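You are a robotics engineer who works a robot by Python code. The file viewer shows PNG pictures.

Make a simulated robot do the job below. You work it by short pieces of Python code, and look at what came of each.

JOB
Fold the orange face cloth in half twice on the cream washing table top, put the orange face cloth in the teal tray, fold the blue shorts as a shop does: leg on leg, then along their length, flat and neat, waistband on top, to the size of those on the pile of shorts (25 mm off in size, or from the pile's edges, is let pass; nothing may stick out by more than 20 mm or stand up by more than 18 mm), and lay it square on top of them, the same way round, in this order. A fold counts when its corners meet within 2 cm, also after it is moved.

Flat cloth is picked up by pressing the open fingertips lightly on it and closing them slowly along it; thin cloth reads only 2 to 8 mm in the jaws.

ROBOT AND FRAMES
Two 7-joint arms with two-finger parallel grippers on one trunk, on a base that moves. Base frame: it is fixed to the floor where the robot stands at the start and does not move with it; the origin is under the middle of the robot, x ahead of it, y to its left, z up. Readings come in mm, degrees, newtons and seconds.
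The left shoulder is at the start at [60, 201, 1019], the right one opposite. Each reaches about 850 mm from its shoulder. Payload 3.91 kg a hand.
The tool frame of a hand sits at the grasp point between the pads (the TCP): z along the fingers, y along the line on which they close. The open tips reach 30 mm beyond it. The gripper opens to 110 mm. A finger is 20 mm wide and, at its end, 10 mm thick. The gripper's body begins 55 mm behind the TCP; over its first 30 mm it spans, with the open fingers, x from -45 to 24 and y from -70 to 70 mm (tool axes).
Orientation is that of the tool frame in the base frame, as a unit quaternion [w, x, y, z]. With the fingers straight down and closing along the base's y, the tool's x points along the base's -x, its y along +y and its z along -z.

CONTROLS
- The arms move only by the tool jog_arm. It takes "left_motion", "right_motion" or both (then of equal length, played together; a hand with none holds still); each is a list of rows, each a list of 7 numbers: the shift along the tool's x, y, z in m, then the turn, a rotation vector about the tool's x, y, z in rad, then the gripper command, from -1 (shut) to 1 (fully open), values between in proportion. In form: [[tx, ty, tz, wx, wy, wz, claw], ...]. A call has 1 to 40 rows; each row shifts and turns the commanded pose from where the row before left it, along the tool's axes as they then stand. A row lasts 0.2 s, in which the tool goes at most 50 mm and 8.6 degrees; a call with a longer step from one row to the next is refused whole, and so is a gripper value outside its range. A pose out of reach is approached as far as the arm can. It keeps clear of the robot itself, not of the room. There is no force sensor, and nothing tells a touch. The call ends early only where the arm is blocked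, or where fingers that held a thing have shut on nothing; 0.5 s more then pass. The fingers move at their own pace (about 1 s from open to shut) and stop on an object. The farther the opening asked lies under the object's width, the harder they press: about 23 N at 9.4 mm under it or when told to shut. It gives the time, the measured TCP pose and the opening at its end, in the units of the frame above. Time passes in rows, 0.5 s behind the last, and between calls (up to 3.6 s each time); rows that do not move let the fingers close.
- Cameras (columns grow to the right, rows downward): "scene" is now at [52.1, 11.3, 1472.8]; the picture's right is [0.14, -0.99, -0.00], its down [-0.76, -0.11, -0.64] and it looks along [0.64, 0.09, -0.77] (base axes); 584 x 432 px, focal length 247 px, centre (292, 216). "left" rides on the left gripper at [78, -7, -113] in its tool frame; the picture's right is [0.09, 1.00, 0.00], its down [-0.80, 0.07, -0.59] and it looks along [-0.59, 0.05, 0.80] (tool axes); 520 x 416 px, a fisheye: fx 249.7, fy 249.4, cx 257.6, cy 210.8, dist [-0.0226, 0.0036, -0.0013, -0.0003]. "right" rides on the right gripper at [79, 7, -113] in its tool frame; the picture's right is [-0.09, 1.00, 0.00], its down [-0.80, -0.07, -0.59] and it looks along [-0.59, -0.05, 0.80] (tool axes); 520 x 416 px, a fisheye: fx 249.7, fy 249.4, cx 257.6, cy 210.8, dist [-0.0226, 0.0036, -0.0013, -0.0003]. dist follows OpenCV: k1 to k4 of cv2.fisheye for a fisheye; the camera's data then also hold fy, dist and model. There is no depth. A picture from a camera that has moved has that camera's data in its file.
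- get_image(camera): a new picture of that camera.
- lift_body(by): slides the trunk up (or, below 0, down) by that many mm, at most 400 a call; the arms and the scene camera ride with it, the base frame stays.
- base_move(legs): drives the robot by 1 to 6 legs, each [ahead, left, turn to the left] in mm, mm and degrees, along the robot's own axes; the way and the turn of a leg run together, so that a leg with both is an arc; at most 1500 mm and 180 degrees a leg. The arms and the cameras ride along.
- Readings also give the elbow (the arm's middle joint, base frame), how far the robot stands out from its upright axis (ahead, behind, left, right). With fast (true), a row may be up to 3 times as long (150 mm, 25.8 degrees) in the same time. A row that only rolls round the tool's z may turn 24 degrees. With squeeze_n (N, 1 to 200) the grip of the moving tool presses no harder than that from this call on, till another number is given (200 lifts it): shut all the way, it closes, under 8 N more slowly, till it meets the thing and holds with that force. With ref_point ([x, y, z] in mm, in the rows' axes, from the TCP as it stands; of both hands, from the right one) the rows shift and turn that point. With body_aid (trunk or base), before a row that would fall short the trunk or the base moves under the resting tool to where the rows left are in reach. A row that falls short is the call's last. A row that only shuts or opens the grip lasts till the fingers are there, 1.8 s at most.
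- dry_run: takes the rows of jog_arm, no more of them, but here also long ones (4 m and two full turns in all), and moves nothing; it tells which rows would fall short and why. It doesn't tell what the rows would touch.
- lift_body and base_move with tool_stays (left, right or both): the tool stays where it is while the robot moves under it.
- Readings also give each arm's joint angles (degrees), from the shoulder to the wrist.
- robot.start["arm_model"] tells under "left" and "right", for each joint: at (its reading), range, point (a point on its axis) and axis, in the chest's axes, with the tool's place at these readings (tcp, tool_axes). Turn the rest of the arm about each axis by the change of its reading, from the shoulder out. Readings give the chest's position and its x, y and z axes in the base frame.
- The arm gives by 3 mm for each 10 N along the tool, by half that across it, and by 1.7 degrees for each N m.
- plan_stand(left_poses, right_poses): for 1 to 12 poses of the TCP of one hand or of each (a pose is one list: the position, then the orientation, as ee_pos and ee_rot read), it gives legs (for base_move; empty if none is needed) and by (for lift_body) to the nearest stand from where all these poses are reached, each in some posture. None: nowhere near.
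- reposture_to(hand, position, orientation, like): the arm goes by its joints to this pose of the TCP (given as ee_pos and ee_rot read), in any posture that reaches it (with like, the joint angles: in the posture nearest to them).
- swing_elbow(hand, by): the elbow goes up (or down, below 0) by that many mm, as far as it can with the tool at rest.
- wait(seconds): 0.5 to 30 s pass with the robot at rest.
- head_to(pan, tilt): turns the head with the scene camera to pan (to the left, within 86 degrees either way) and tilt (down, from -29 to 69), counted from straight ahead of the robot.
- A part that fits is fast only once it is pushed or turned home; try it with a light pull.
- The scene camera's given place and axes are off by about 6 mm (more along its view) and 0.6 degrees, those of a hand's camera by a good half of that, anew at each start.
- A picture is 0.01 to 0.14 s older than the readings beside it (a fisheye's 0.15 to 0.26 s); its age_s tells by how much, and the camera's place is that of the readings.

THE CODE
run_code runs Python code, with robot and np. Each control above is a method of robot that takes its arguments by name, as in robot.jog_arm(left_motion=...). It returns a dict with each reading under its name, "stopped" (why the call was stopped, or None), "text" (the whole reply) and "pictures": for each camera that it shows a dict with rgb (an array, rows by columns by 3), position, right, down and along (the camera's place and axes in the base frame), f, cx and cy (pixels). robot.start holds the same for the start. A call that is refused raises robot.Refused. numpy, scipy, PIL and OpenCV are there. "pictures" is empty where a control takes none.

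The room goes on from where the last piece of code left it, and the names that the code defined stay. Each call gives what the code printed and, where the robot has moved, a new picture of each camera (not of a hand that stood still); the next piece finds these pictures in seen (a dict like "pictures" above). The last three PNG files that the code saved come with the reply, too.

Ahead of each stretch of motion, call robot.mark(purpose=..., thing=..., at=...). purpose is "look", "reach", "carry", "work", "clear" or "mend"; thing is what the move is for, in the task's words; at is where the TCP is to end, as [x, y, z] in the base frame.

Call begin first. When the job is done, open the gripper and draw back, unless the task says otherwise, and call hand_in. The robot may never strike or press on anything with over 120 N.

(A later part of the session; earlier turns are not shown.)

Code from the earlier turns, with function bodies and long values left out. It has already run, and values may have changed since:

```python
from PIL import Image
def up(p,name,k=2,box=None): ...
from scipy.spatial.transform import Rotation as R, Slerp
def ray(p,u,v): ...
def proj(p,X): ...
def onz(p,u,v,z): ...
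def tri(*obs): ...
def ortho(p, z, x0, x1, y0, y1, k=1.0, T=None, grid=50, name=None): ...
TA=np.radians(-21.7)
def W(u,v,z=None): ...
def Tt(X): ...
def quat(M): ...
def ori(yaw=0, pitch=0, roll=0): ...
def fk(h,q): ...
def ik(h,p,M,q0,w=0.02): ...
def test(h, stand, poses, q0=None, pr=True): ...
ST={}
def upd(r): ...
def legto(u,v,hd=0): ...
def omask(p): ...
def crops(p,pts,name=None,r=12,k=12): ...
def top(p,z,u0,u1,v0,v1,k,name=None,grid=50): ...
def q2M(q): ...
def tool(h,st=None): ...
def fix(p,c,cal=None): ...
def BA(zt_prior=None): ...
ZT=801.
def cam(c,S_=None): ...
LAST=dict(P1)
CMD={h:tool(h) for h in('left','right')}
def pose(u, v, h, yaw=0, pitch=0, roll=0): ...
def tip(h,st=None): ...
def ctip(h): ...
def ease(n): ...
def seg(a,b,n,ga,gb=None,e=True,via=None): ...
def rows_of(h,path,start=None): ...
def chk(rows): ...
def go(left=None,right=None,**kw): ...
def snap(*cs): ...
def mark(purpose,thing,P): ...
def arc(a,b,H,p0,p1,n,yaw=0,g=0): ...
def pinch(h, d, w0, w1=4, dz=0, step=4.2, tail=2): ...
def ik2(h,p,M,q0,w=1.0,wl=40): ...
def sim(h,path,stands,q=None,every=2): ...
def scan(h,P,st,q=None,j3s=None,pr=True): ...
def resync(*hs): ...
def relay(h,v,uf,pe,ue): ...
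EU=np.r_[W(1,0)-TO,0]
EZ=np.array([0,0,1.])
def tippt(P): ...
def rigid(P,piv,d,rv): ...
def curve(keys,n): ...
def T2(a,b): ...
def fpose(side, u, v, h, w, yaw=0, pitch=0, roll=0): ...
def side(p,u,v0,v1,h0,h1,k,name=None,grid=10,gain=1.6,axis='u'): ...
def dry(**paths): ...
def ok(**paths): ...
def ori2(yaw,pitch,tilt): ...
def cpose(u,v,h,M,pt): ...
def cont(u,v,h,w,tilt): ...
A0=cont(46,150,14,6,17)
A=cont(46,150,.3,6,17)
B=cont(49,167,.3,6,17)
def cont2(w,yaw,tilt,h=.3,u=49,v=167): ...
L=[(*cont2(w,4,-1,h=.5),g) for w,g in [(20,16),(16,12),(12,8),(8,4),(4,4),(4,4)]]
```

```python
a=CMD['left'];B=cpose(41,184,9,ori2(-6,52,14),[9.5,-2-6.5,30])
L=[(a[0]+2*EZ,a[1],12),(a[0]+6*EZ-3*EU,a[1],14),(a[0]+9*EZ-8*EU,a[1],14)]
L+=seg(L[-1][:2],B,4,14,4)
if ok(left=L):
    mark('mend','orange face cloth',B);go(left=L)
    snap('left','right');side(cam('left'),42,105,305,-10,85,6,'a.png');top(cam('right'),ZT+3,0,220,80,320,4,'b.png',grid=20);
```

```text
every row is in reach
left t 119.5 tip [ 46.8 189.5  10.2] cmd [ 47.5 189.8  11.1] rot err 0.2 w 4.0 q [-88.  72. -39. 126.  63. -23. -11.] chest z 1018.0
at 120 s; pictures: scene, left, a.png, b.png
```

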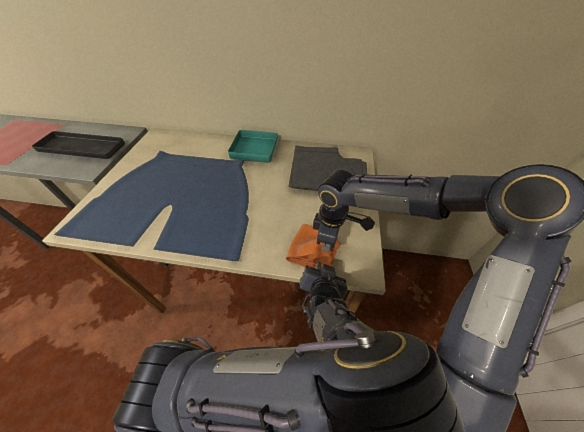

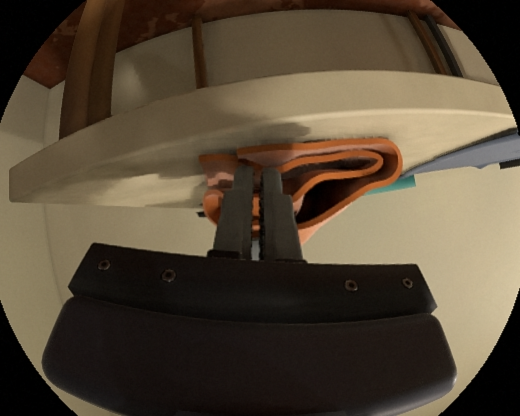

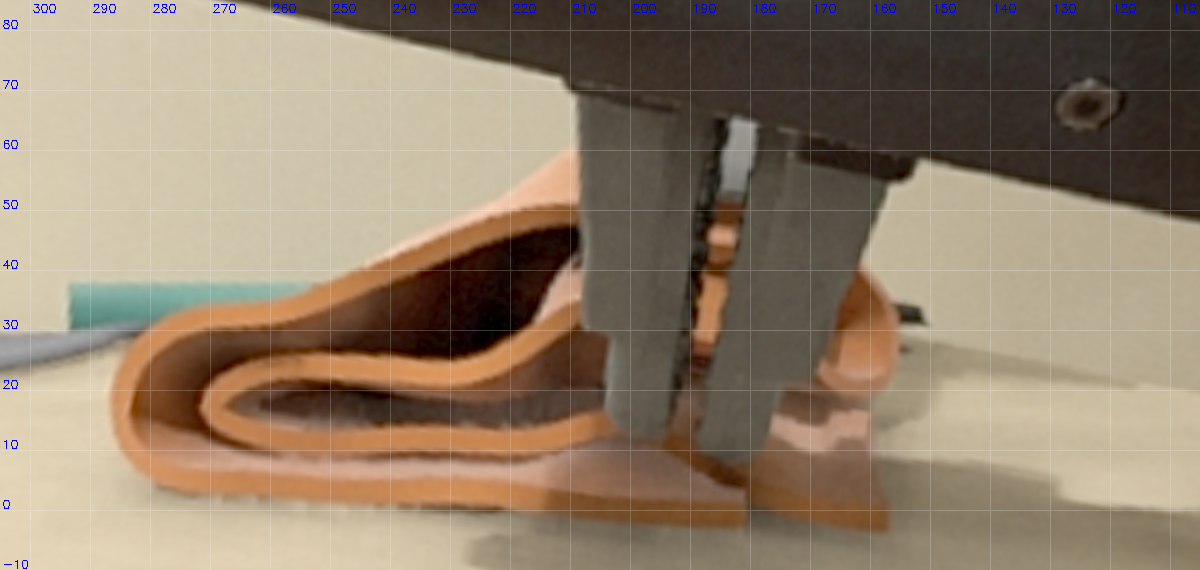

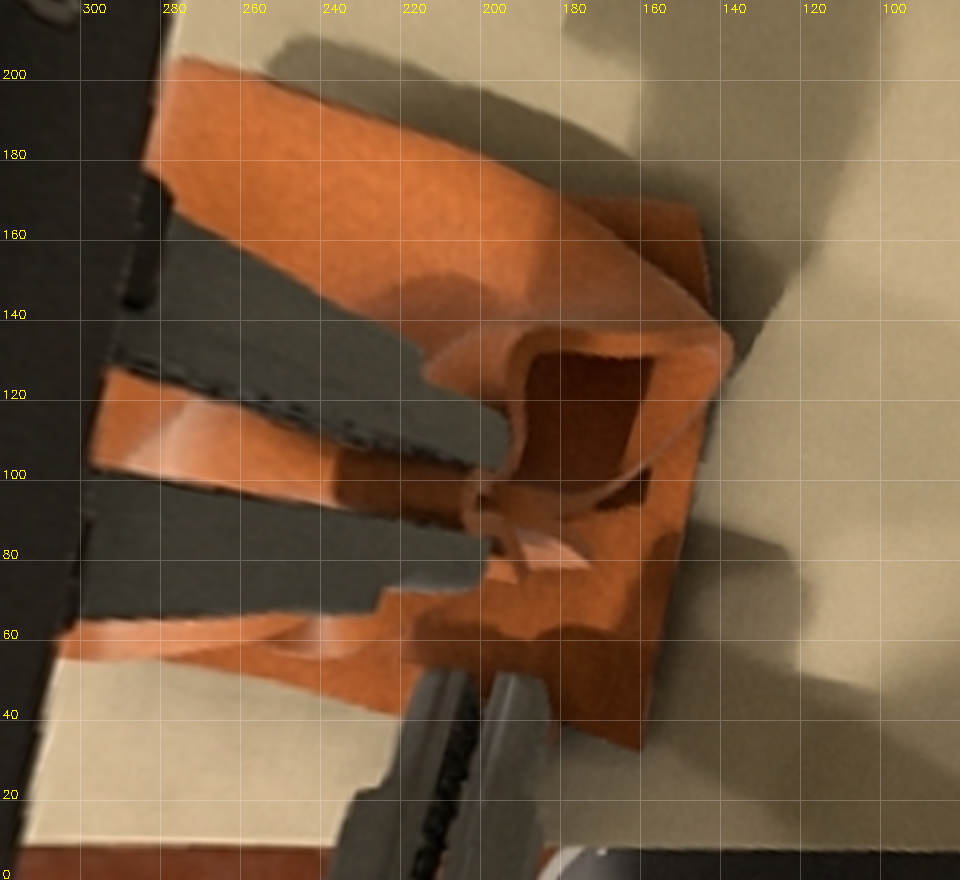

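```python
B=cpose(42,192,.2,ori2(-6,52,14),[9.5,-2-6.5,30])
go(left=seg(CMD['left'],B,3,4))
RH0=CMD['right']
T1=pose(112,310,150,80,-12,0)
Rr=seg(CMD['right'],T1,9,0,via=pose(105,215,135,80,-5,0)[0])
if ok(right=Rr):
    mark('mend','orange face cloth',T1);go(right=Rr)
    snap();side(cam('left'),42,105,385,-10,165,4.3,'a.png');up(LAST['right'],'c.png',4,(120,0,420,240))
```

```text
left t 120.6 tip [ 48.6 195.5   5. ] cmd [ 48.5 197.8   2.3] rot err 0.7 w 4.0 q [-86.  72. -37. 127.  59. -26.  -7.] chest z 1018.2
every row is in reach
right t 122.8 tip [110.9 310.5 150.4] cmd [112. 310. 150.] rot err 0.2 w 10.8 q [-27.  64.  34.  56. -48.  97. -20.] chest z 1017.9
at 123 s; pictures: scene, right, left, a.png, c.png
```

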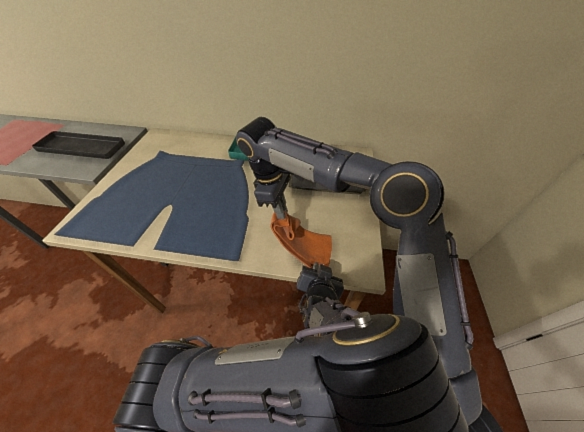

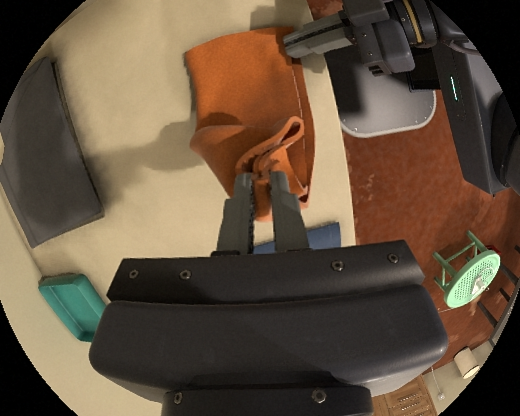

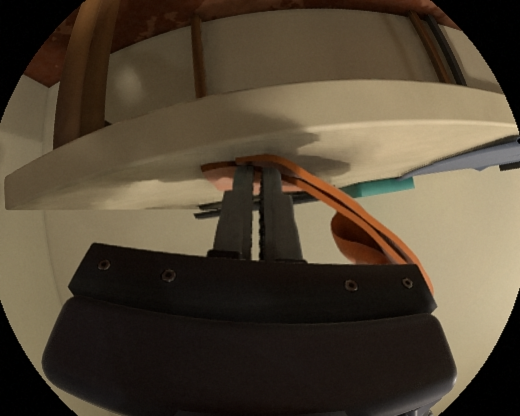

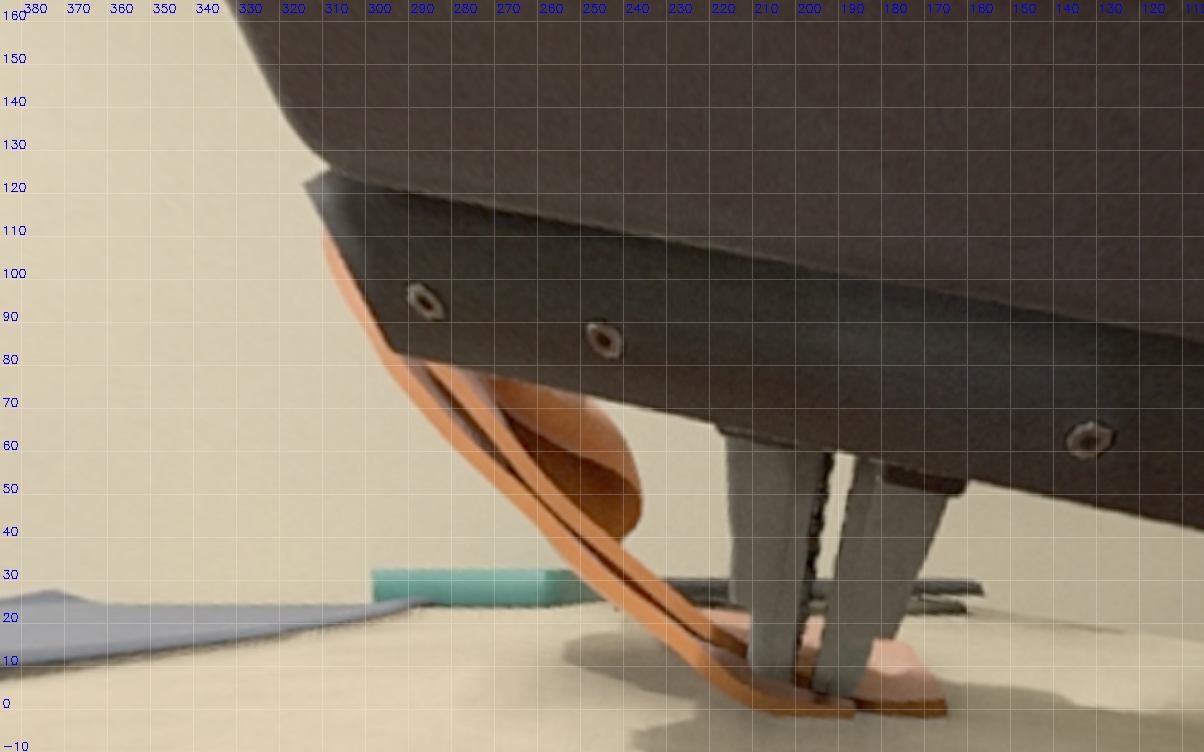

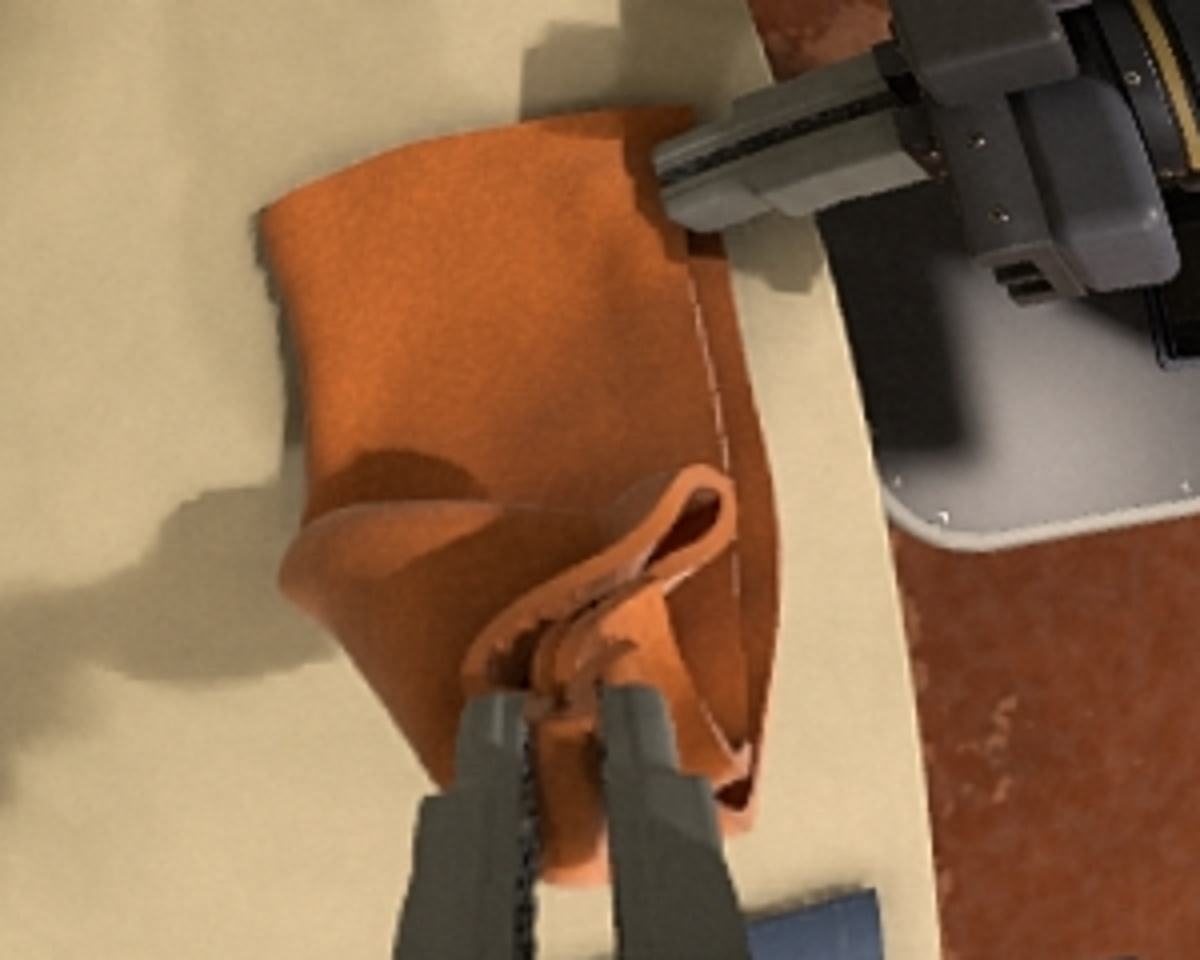

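```python
T2=pose(108,338,158,80,-18,0)
Rr=seg(CMD['right'],T2,5,0)
if ok(right=Rr):
    go(right=Rr);print(tip('left'))
    snap();side(cam('left'),42,105,385,-10,165,4.3,'a.png');up(LAST['right'],'c.png',4,(120,0,420,240))
```

```text
every row is in reach
right t 124.4 tip [107.  337.9 158.1] cmd [108. 338. 158.] rot err 0.2 w 10.5 q [-35.  70.  31.  42. -49. 106. -23.] chest z 1017.9
[ 48.4 197.1   4.9]
at 125 s; pictures: scene, right, a.png, c.png
```

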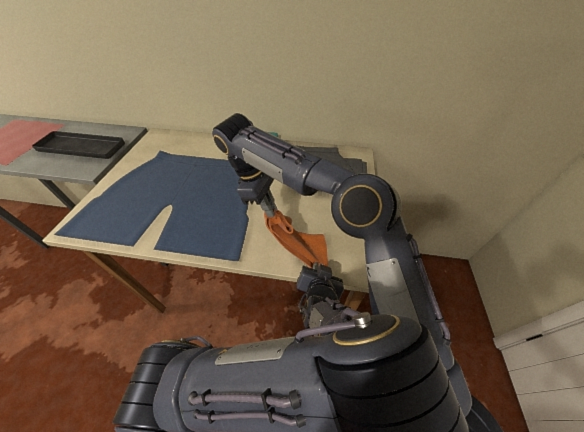

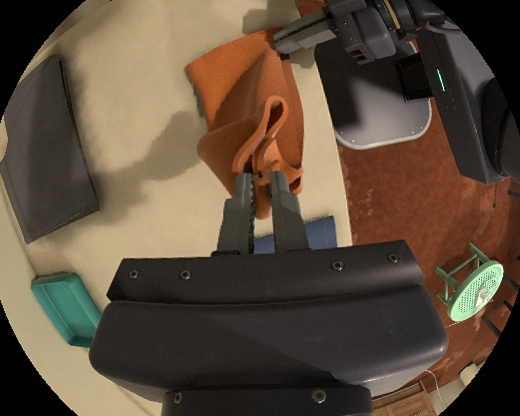

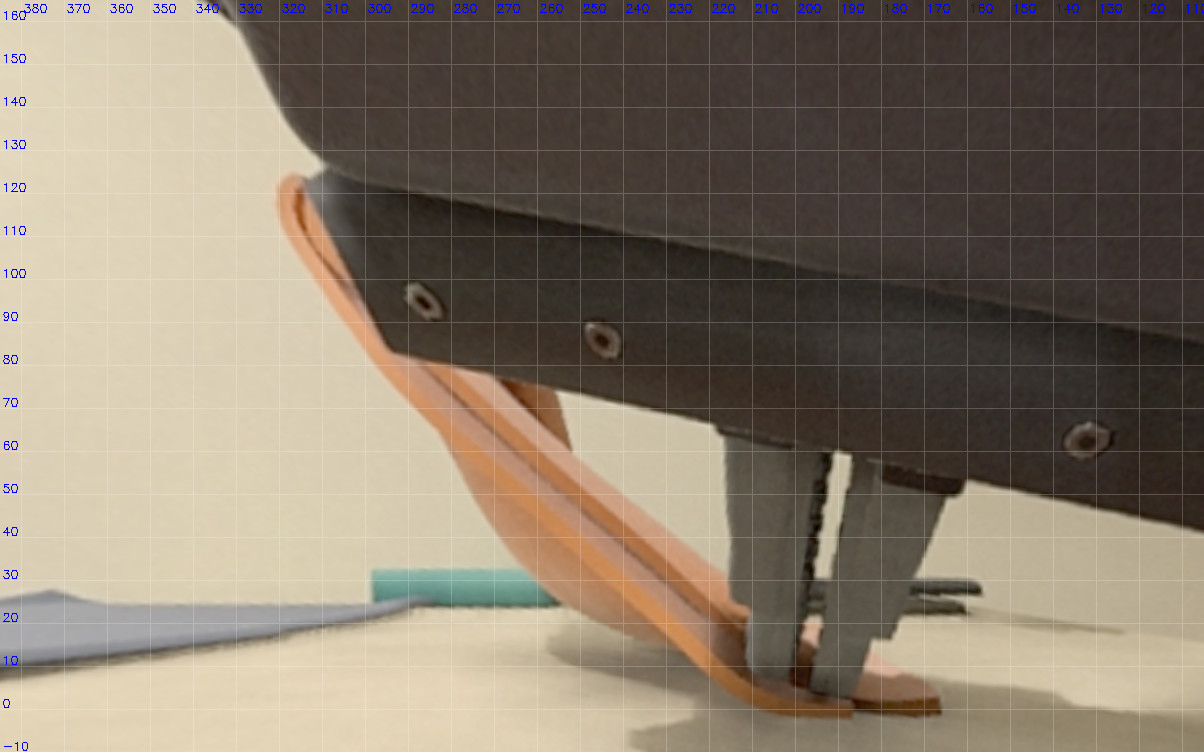

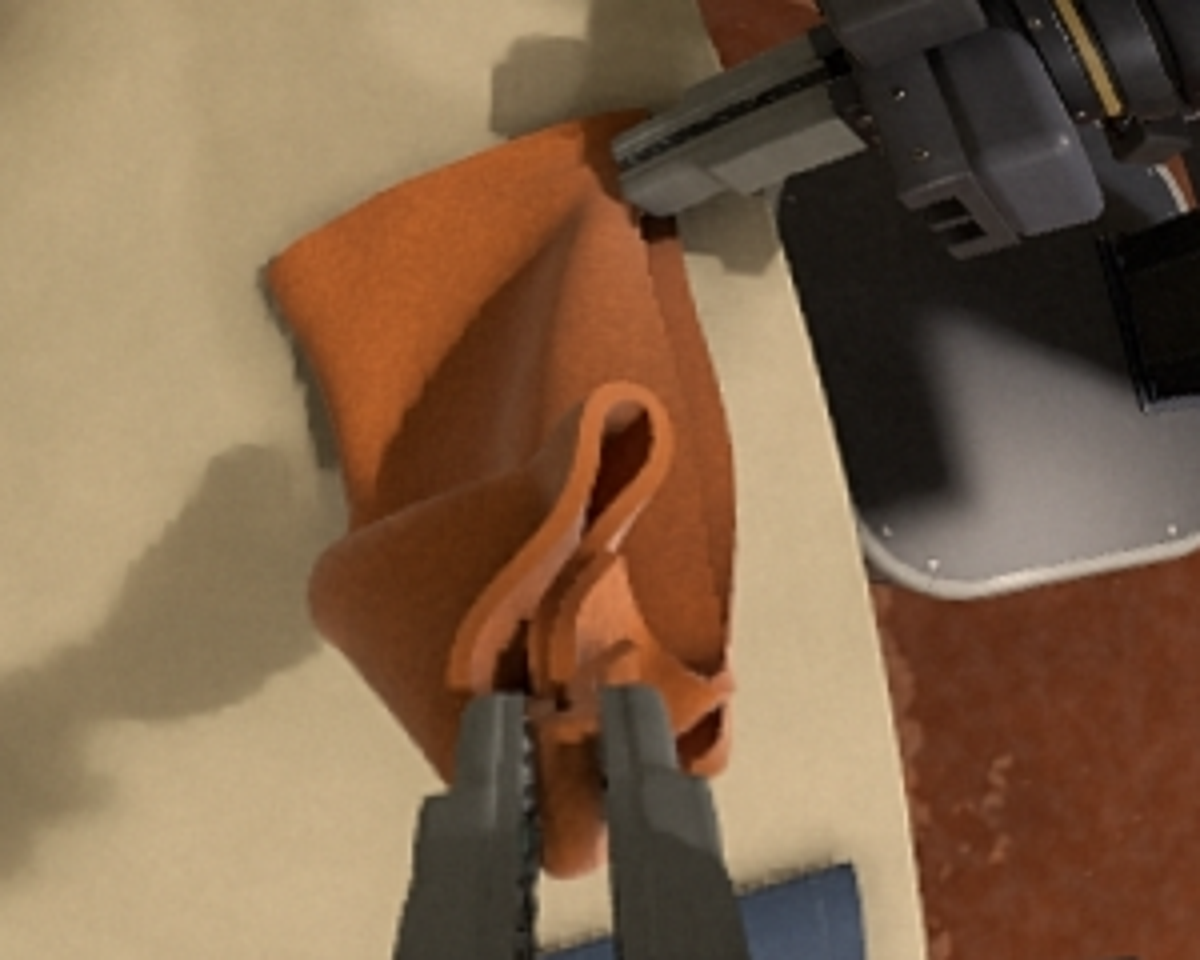

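```python
B=cpose(36.5,191,.6,ori2(-6,52,14),[9.5,-2-6.5,30])
go(left=seg(CMD['left'],B,4,4))
snap();side(cam('left'),38,105,385,-10,165,4.3,'a.png');up(LAST['right'],'c.png',6,(160,0,360,160))
```

```text
left t 125.9 tip [ 43.7 197.7   5.1] cmd [ 43.  196.8   2.7] rot err 0.6 w 3.5 q [-87.  72. -37. 127.  61. -26.  -8.] chest z 1017.8
at 126 s; pictures: scene, left, a.png, c.png
```

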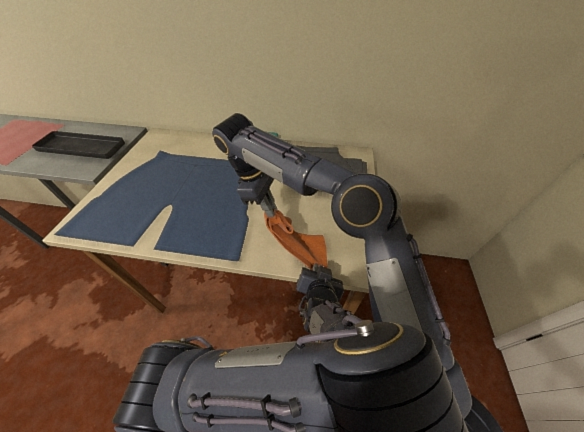

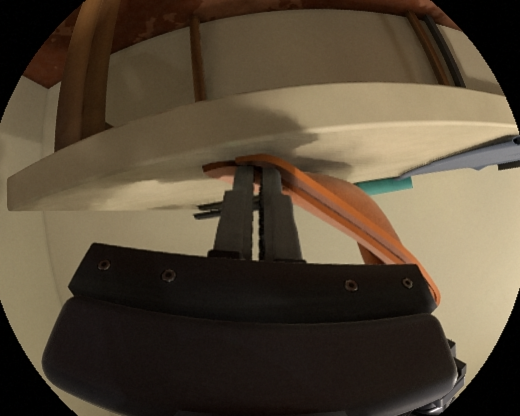

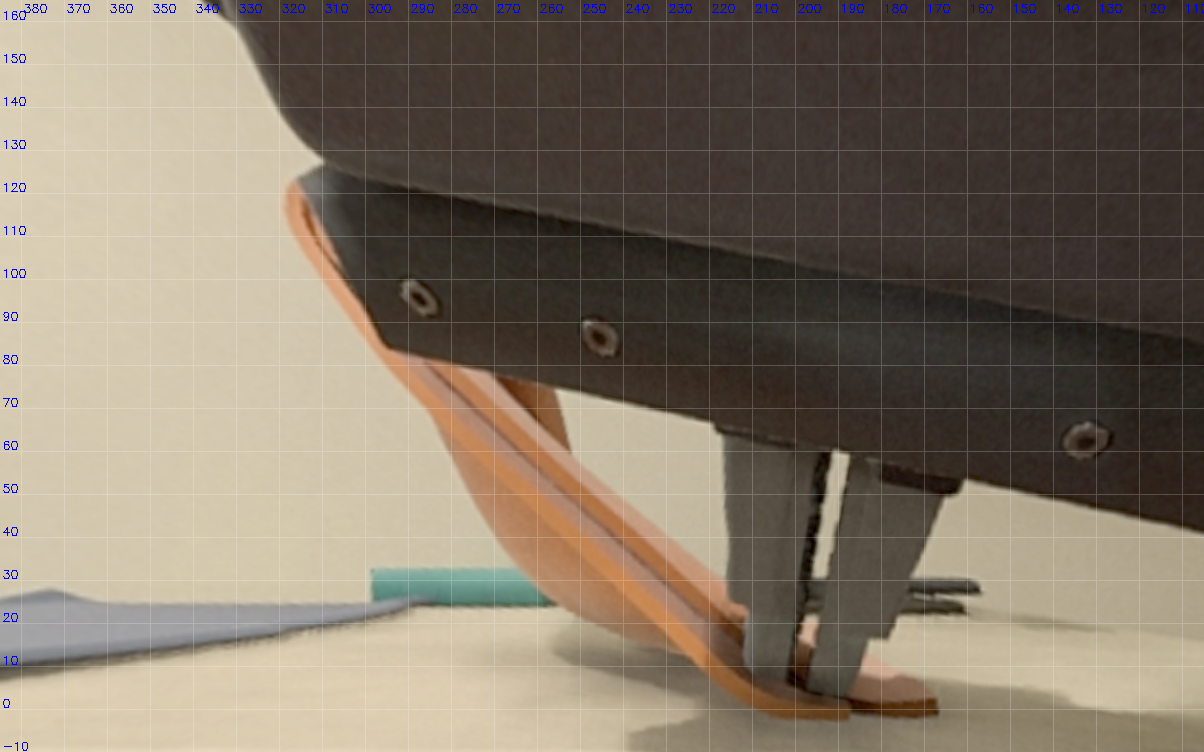

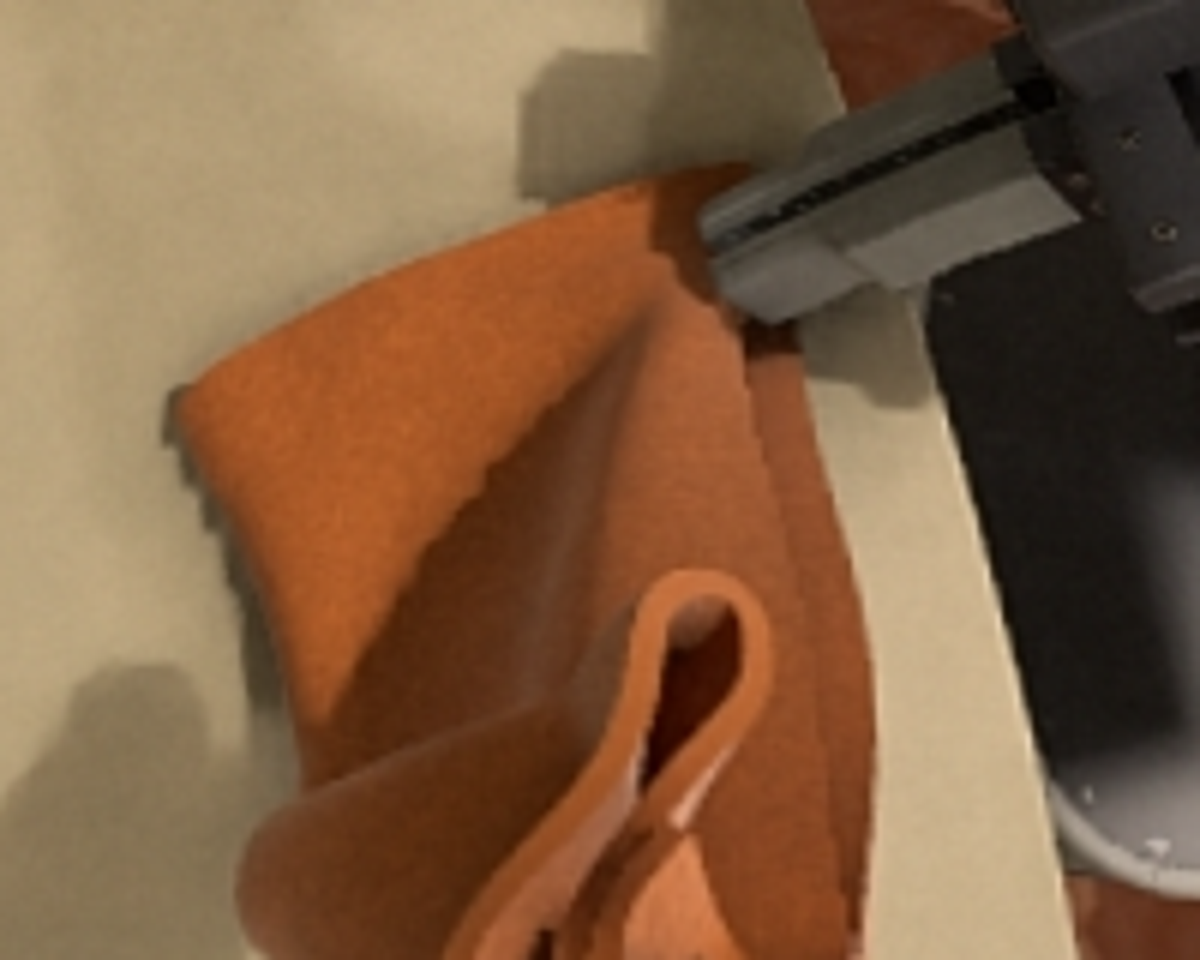

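```python
T3=pose(85,262,185,80,-8,0)
go(right=seg(CMD['right'],T3,6,0))
def contL(w,yaw,tilt,u,v,h,pitch=52): return cpose(u,v,h,ori2(yaw,pitch,tilt),[9.5,w/2+4,30])
p,M=CMD['left'];print(Tt(p+M@[9.5,6,30])-[0,0,ZT],Tt(p+M@[9.5,-6,30])-[0,0,ZT])
snap();side(cam('left'),36,105,385,-10,165,4.3,'a.png');up(LAST['right'],'c.png',6,(160,20,360,200));top(cam('right'),ZT+3,0,220,80,320,4,'b.png',grid=20);
```

```text
right t 127.7 tip [ 84.4 261.7 185. ] cmd [ 85. 262. 185.] rot err 0.2 w 10.5 q [-20.  51.  38.  72. -44.  92. -18.] chest z 1018.9
[ 38.  205.    4.1] [ 36.8 193.4   1.2]
at 128 s; pictures: scene, right, a.png, c.png, b.png
```

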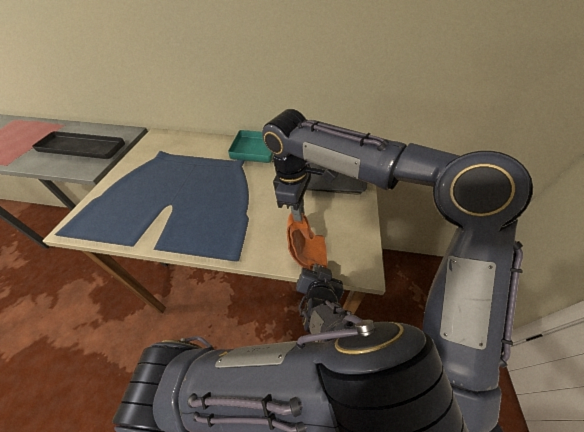

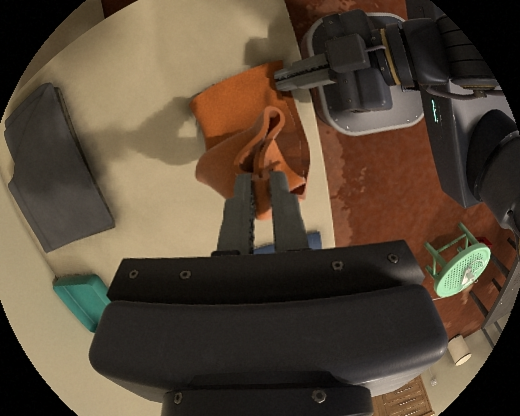

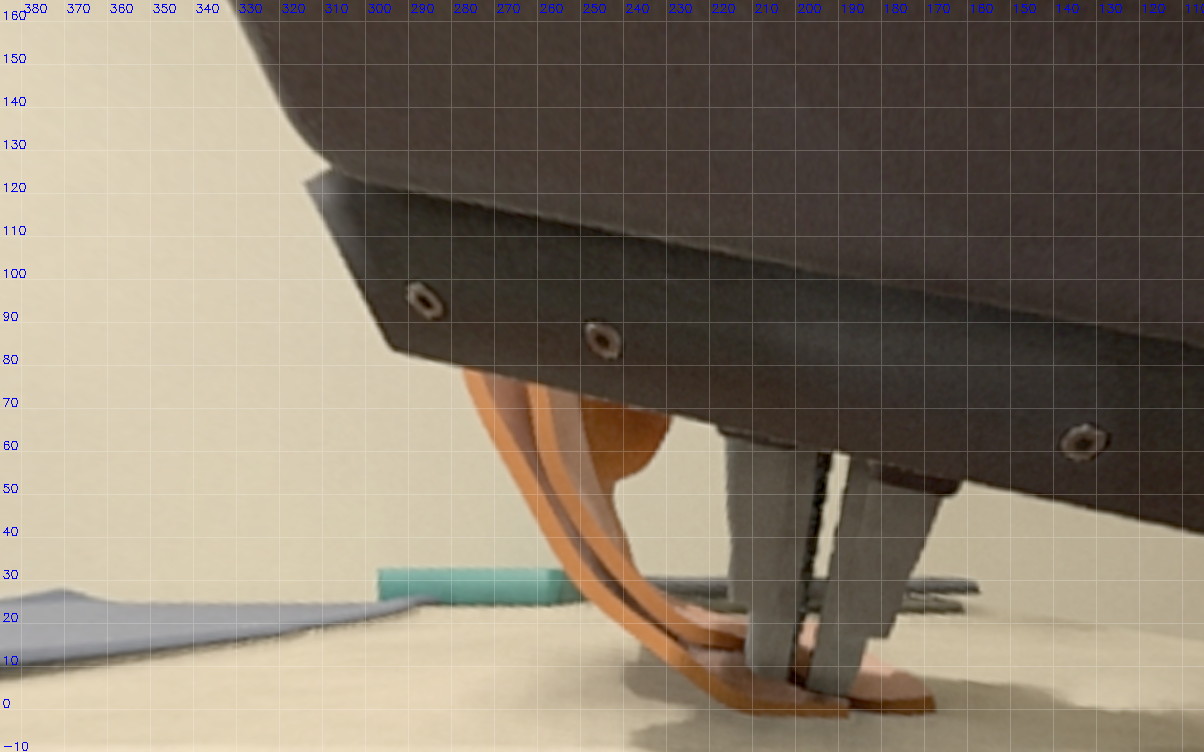

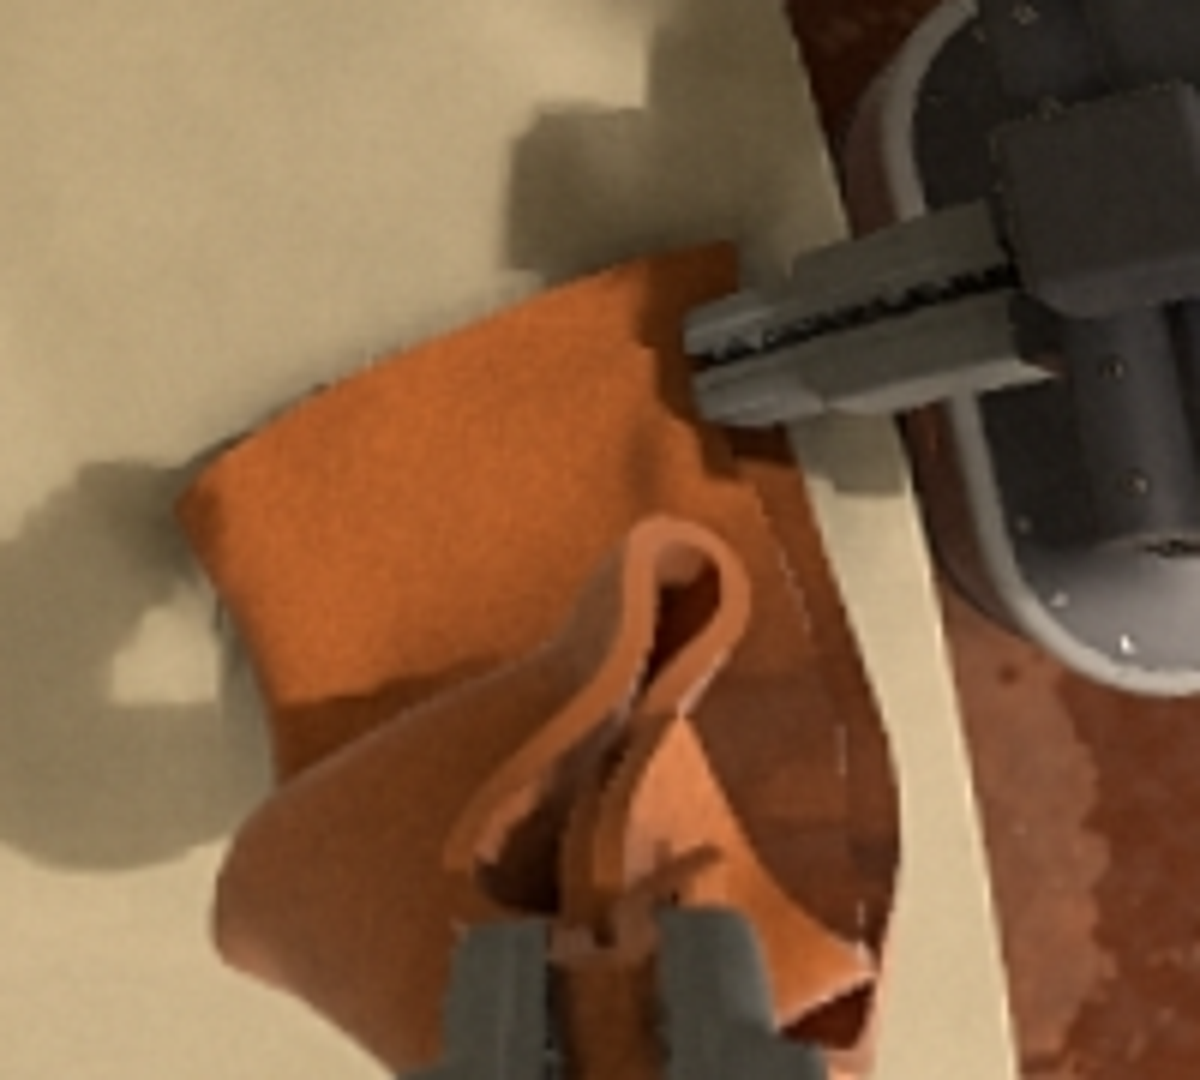

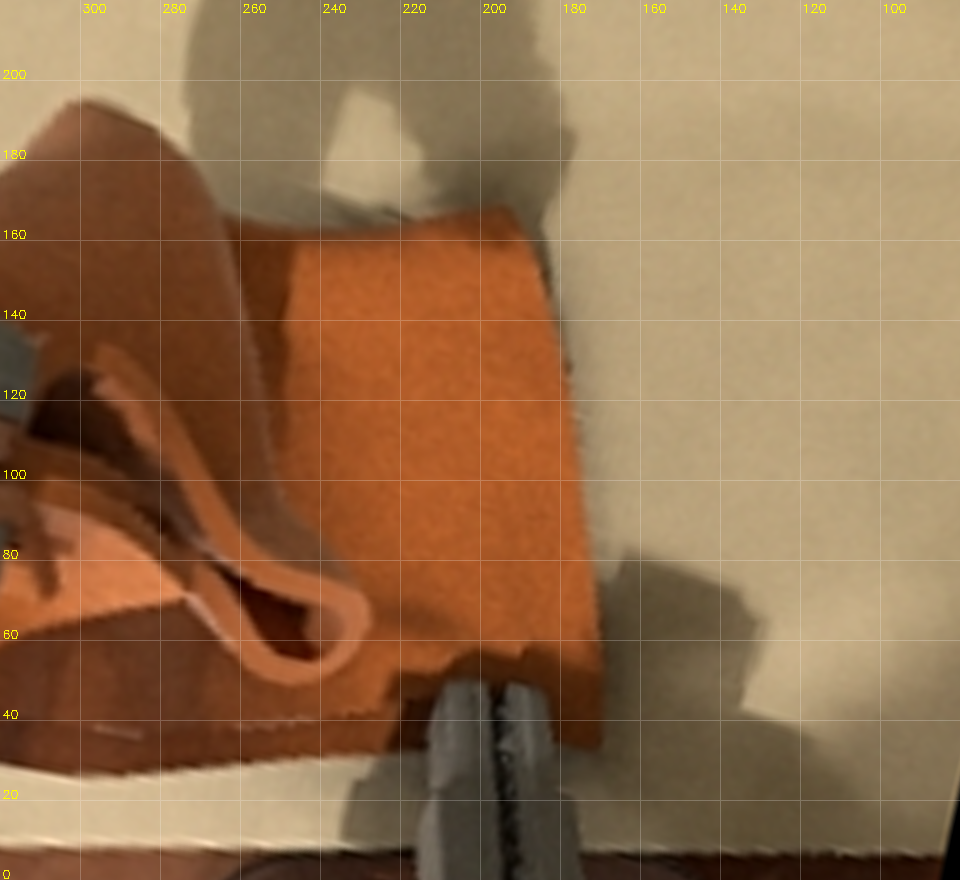

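```python
st=[(4,-3,7,4,37.5,205.5,2.0),(4,-1,0,4,37,206,.6),(4,1,-7,4,36.5,206.5,.4),(4,3,-13,10,36,207,.4),(10,4,-12,16,36,207,.4),(16,4,-11,22,36,207,.4),(22,4,-10,28,36,207,.4),(28,4,-9,28,36,207,.4),(28,4,-4,28,36,207,.4),(28,4,0.3,28,36,207,.4)]
L=[(*contL(w,y,t,u,v,h),g) for w,y,t,g,u,v,h in st]
if ok(left=L):
    mark('mend','orange face cloth',L[-1]);go(left=L)
    snap('left');a1=side(cam('left'),36,135,285,-10,45,7)
    L=[(*contL(w,4,0,36,207,.4),g) for w,g in[(28,24.5),(24.5,21),(21,17.5),(17.5,14),(14,14),(14,14)]]
    go(left=L)
    snap();a2=side(cam('left'),36,135,285,-10,45,7);Image.fromarray(np.vstack([a1,a2])).save('a.png');top(cam('right'),ZT+3,0,220,80,320,4,'b.png',grid=20);
```

```text
every row is in reach
left t 130.6 tip [ 42.9 189.7   1.9] cmd [ 43.1 189.4   0.3] rot err 0.6 w 27.2 q [-82.  69. -32. 126.  66. -30.   1.] chest z 1018.3
left t 132.1 tip [ 42.2 195.6   2.2] cmd [ 42.6 196.4   0.4] rot err 0.5 w 13.5 q [-81.  68. -32. 127.  62. -31.   3.] chest z 1018.2
at 132 s; pictures: scene, left, a.png, b.png
```

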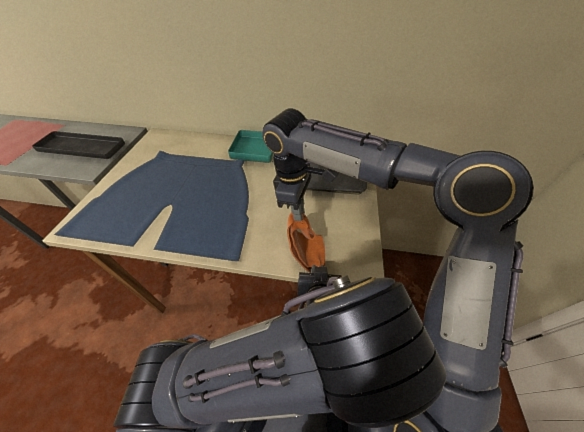

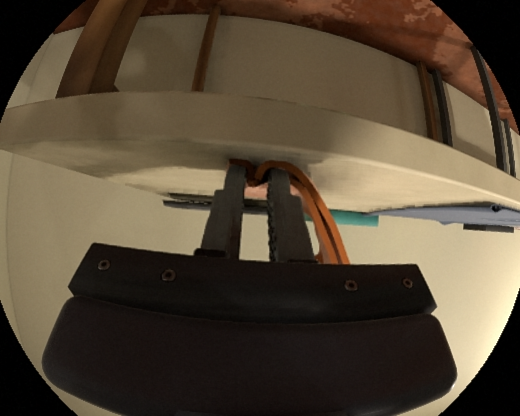

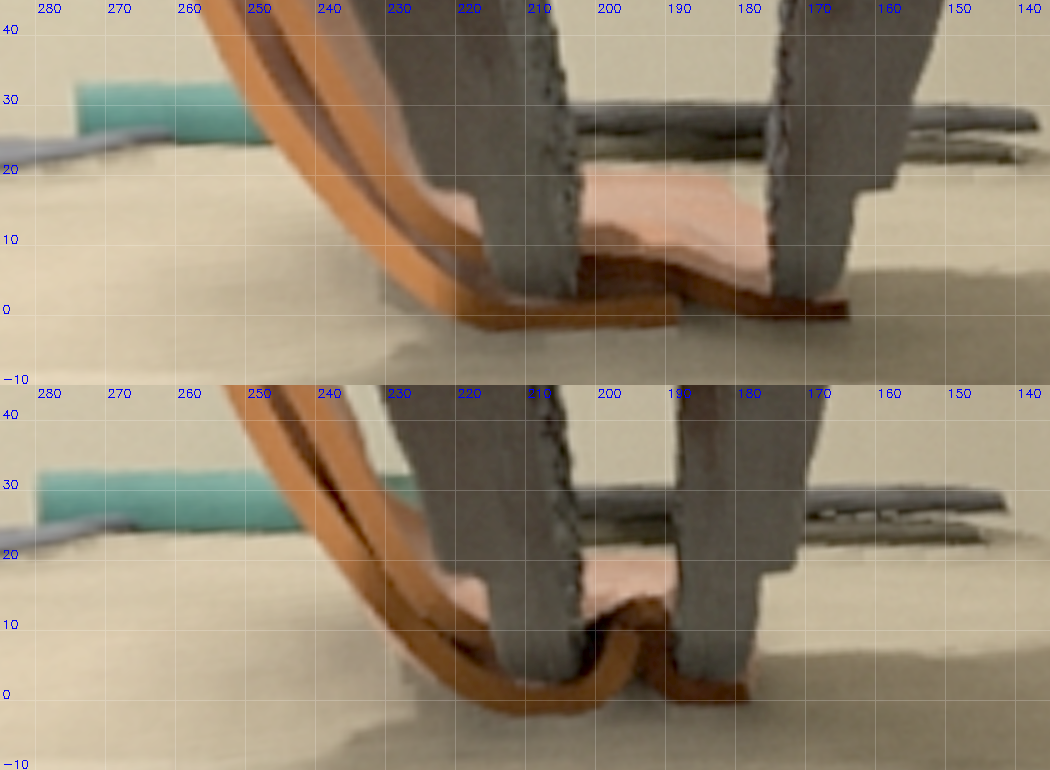

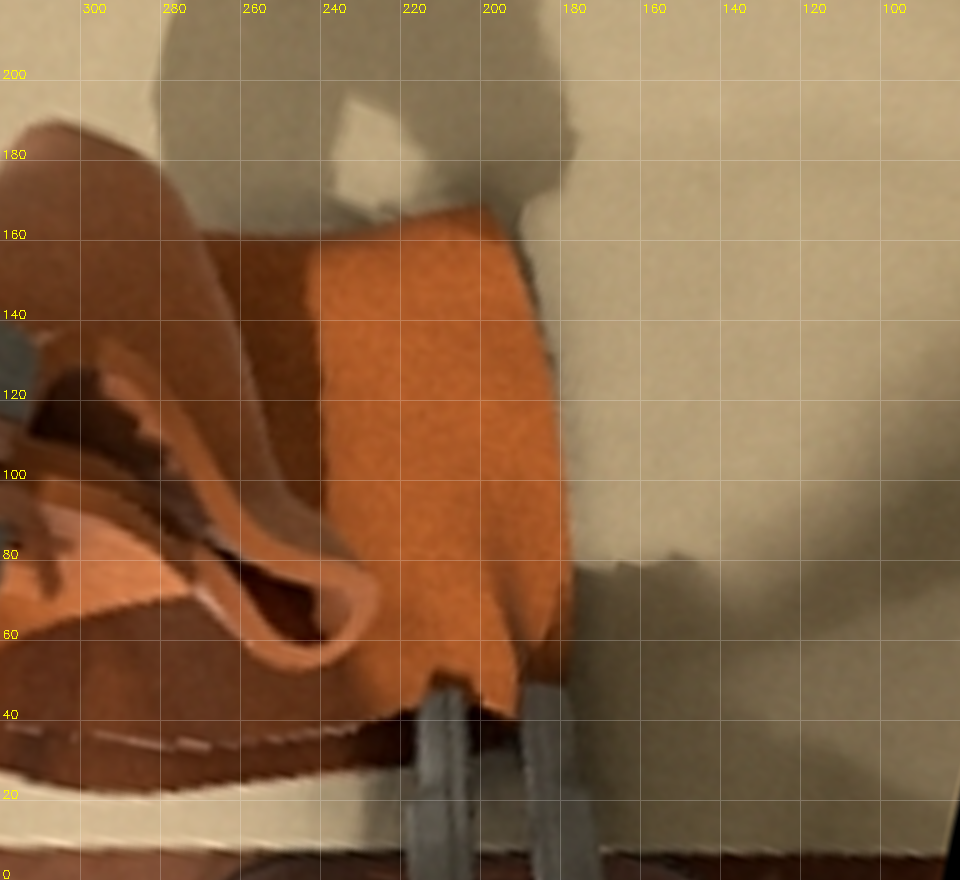

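```python
a=CMD['left']
L=[(a[0]+1*EZ,a[1],22),(a[0]+5*EZ-4*EU,a[1],28),(a[0]+14*EZ-20*EU,a[1],30)]
B=pose(60,345,45,-35,45,0)
L+=seg(L[-1][:2],B,10,30,70,via=pose(-10,250,60,-15,50,0)[0])
H1=pose(130,235,300,105,-15,0);H2=pose(290,175,296,172,-75,0)
Rr=[(*CMD['right'],0)]*4+seg(CMD['right'],H1,6,0,e=False)+seg(H1,H2,14,0)
print(chk(rows_of('right',Rr)),chk(rows_of('left',L)))
if ok(left=L,right=Rr):
    mark('mend','orange face cloth',H2);go(left=L,right=Rr)
    snap();up(LAST['left'],'a.png',4,(110,80,410,280));up(LAST['scene'],'b.png',6,(230,130,410,290))
```

```text
(24, np.float64(20.9), np.float64(7.8)) (13, np.float64(23.1), np.float64(4.9))
every row is in reach
left t 138.2 tip [ 59.7 344.5  44.8] cmd [ 60. 345.  45.] rot err 0.3 w 70.2 q [-20.  27. -29. 138. -51. -29.  10.] chest z 1018.3
right t 138.2 tip [289.8 175.9 296.5] cmd [290. 175. 296.] rot err 0.1 w 9.2 q [ -19.   37.   19.   94. -118.   57.  -71.] chest z 1018.3
at 139 s; pictures: scene, right, left, a.png, b.png
```

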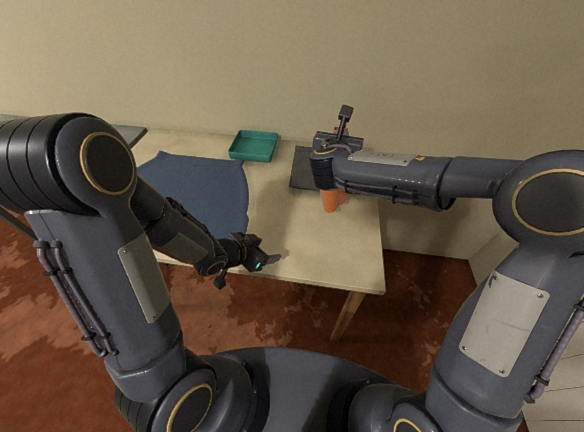

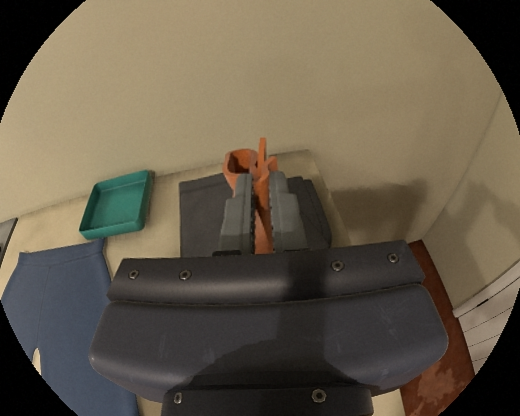

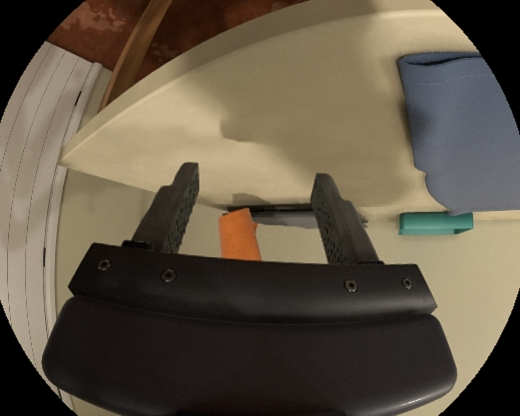

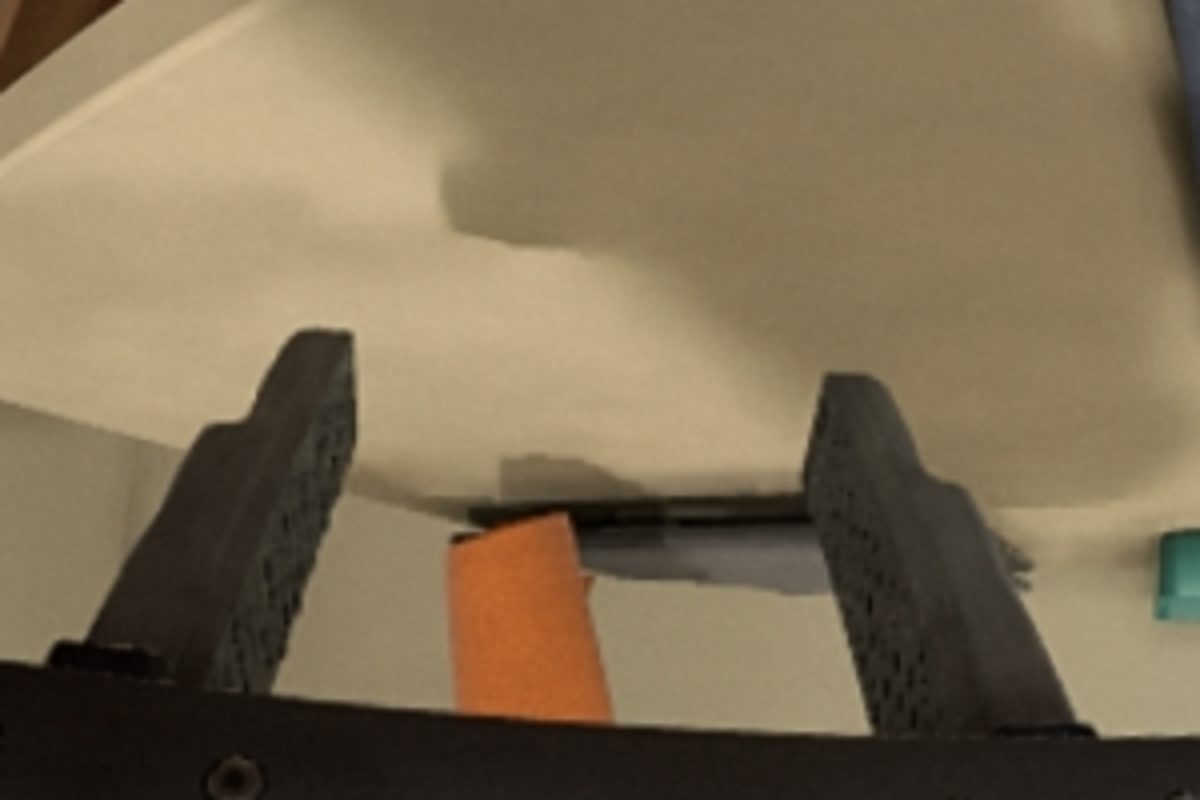

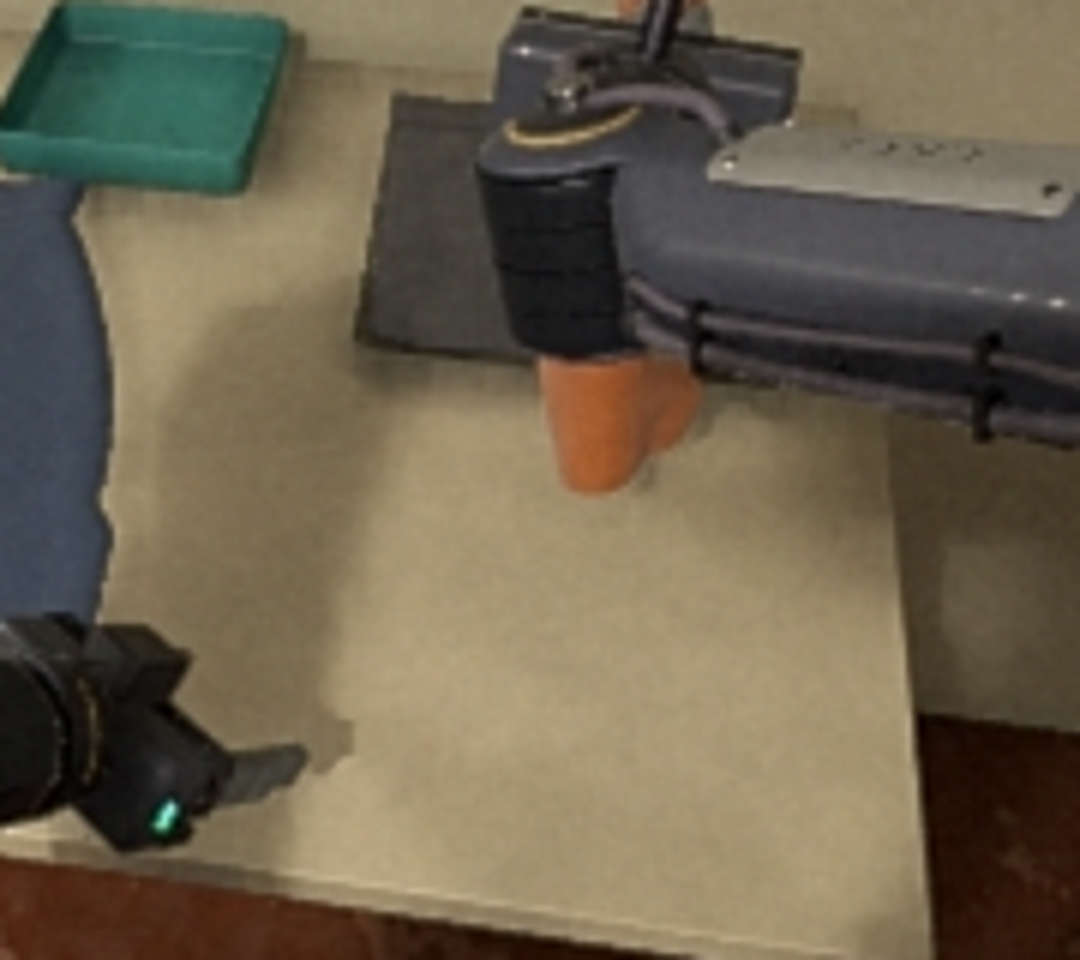

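```python
P6=dict(LAST);ST6=dict(ST)
B=pose(232,318,262,-48,55,0)
L=seg(CMD['left'],B,9,70,56)
if ok(left=L):
    mark('reach','orange face cloth',B);go(left=L)
    snap();up(LAST['left'],'a.png',4,(130,0,400,280));up(LAST['right'],'b.png',8,(180,110,320,220))
```

```text
every row is in reach
left t 142.6 tip [231.8 318.1 261.8] cmd [232. 318. 262.] rot err 0.1 w 57.2 q [ -23.   23.  -27.   92. -128.  -42.   94.] chest z 1018.6
at 143 s; pictures: scene, left, a.png, b.png
```

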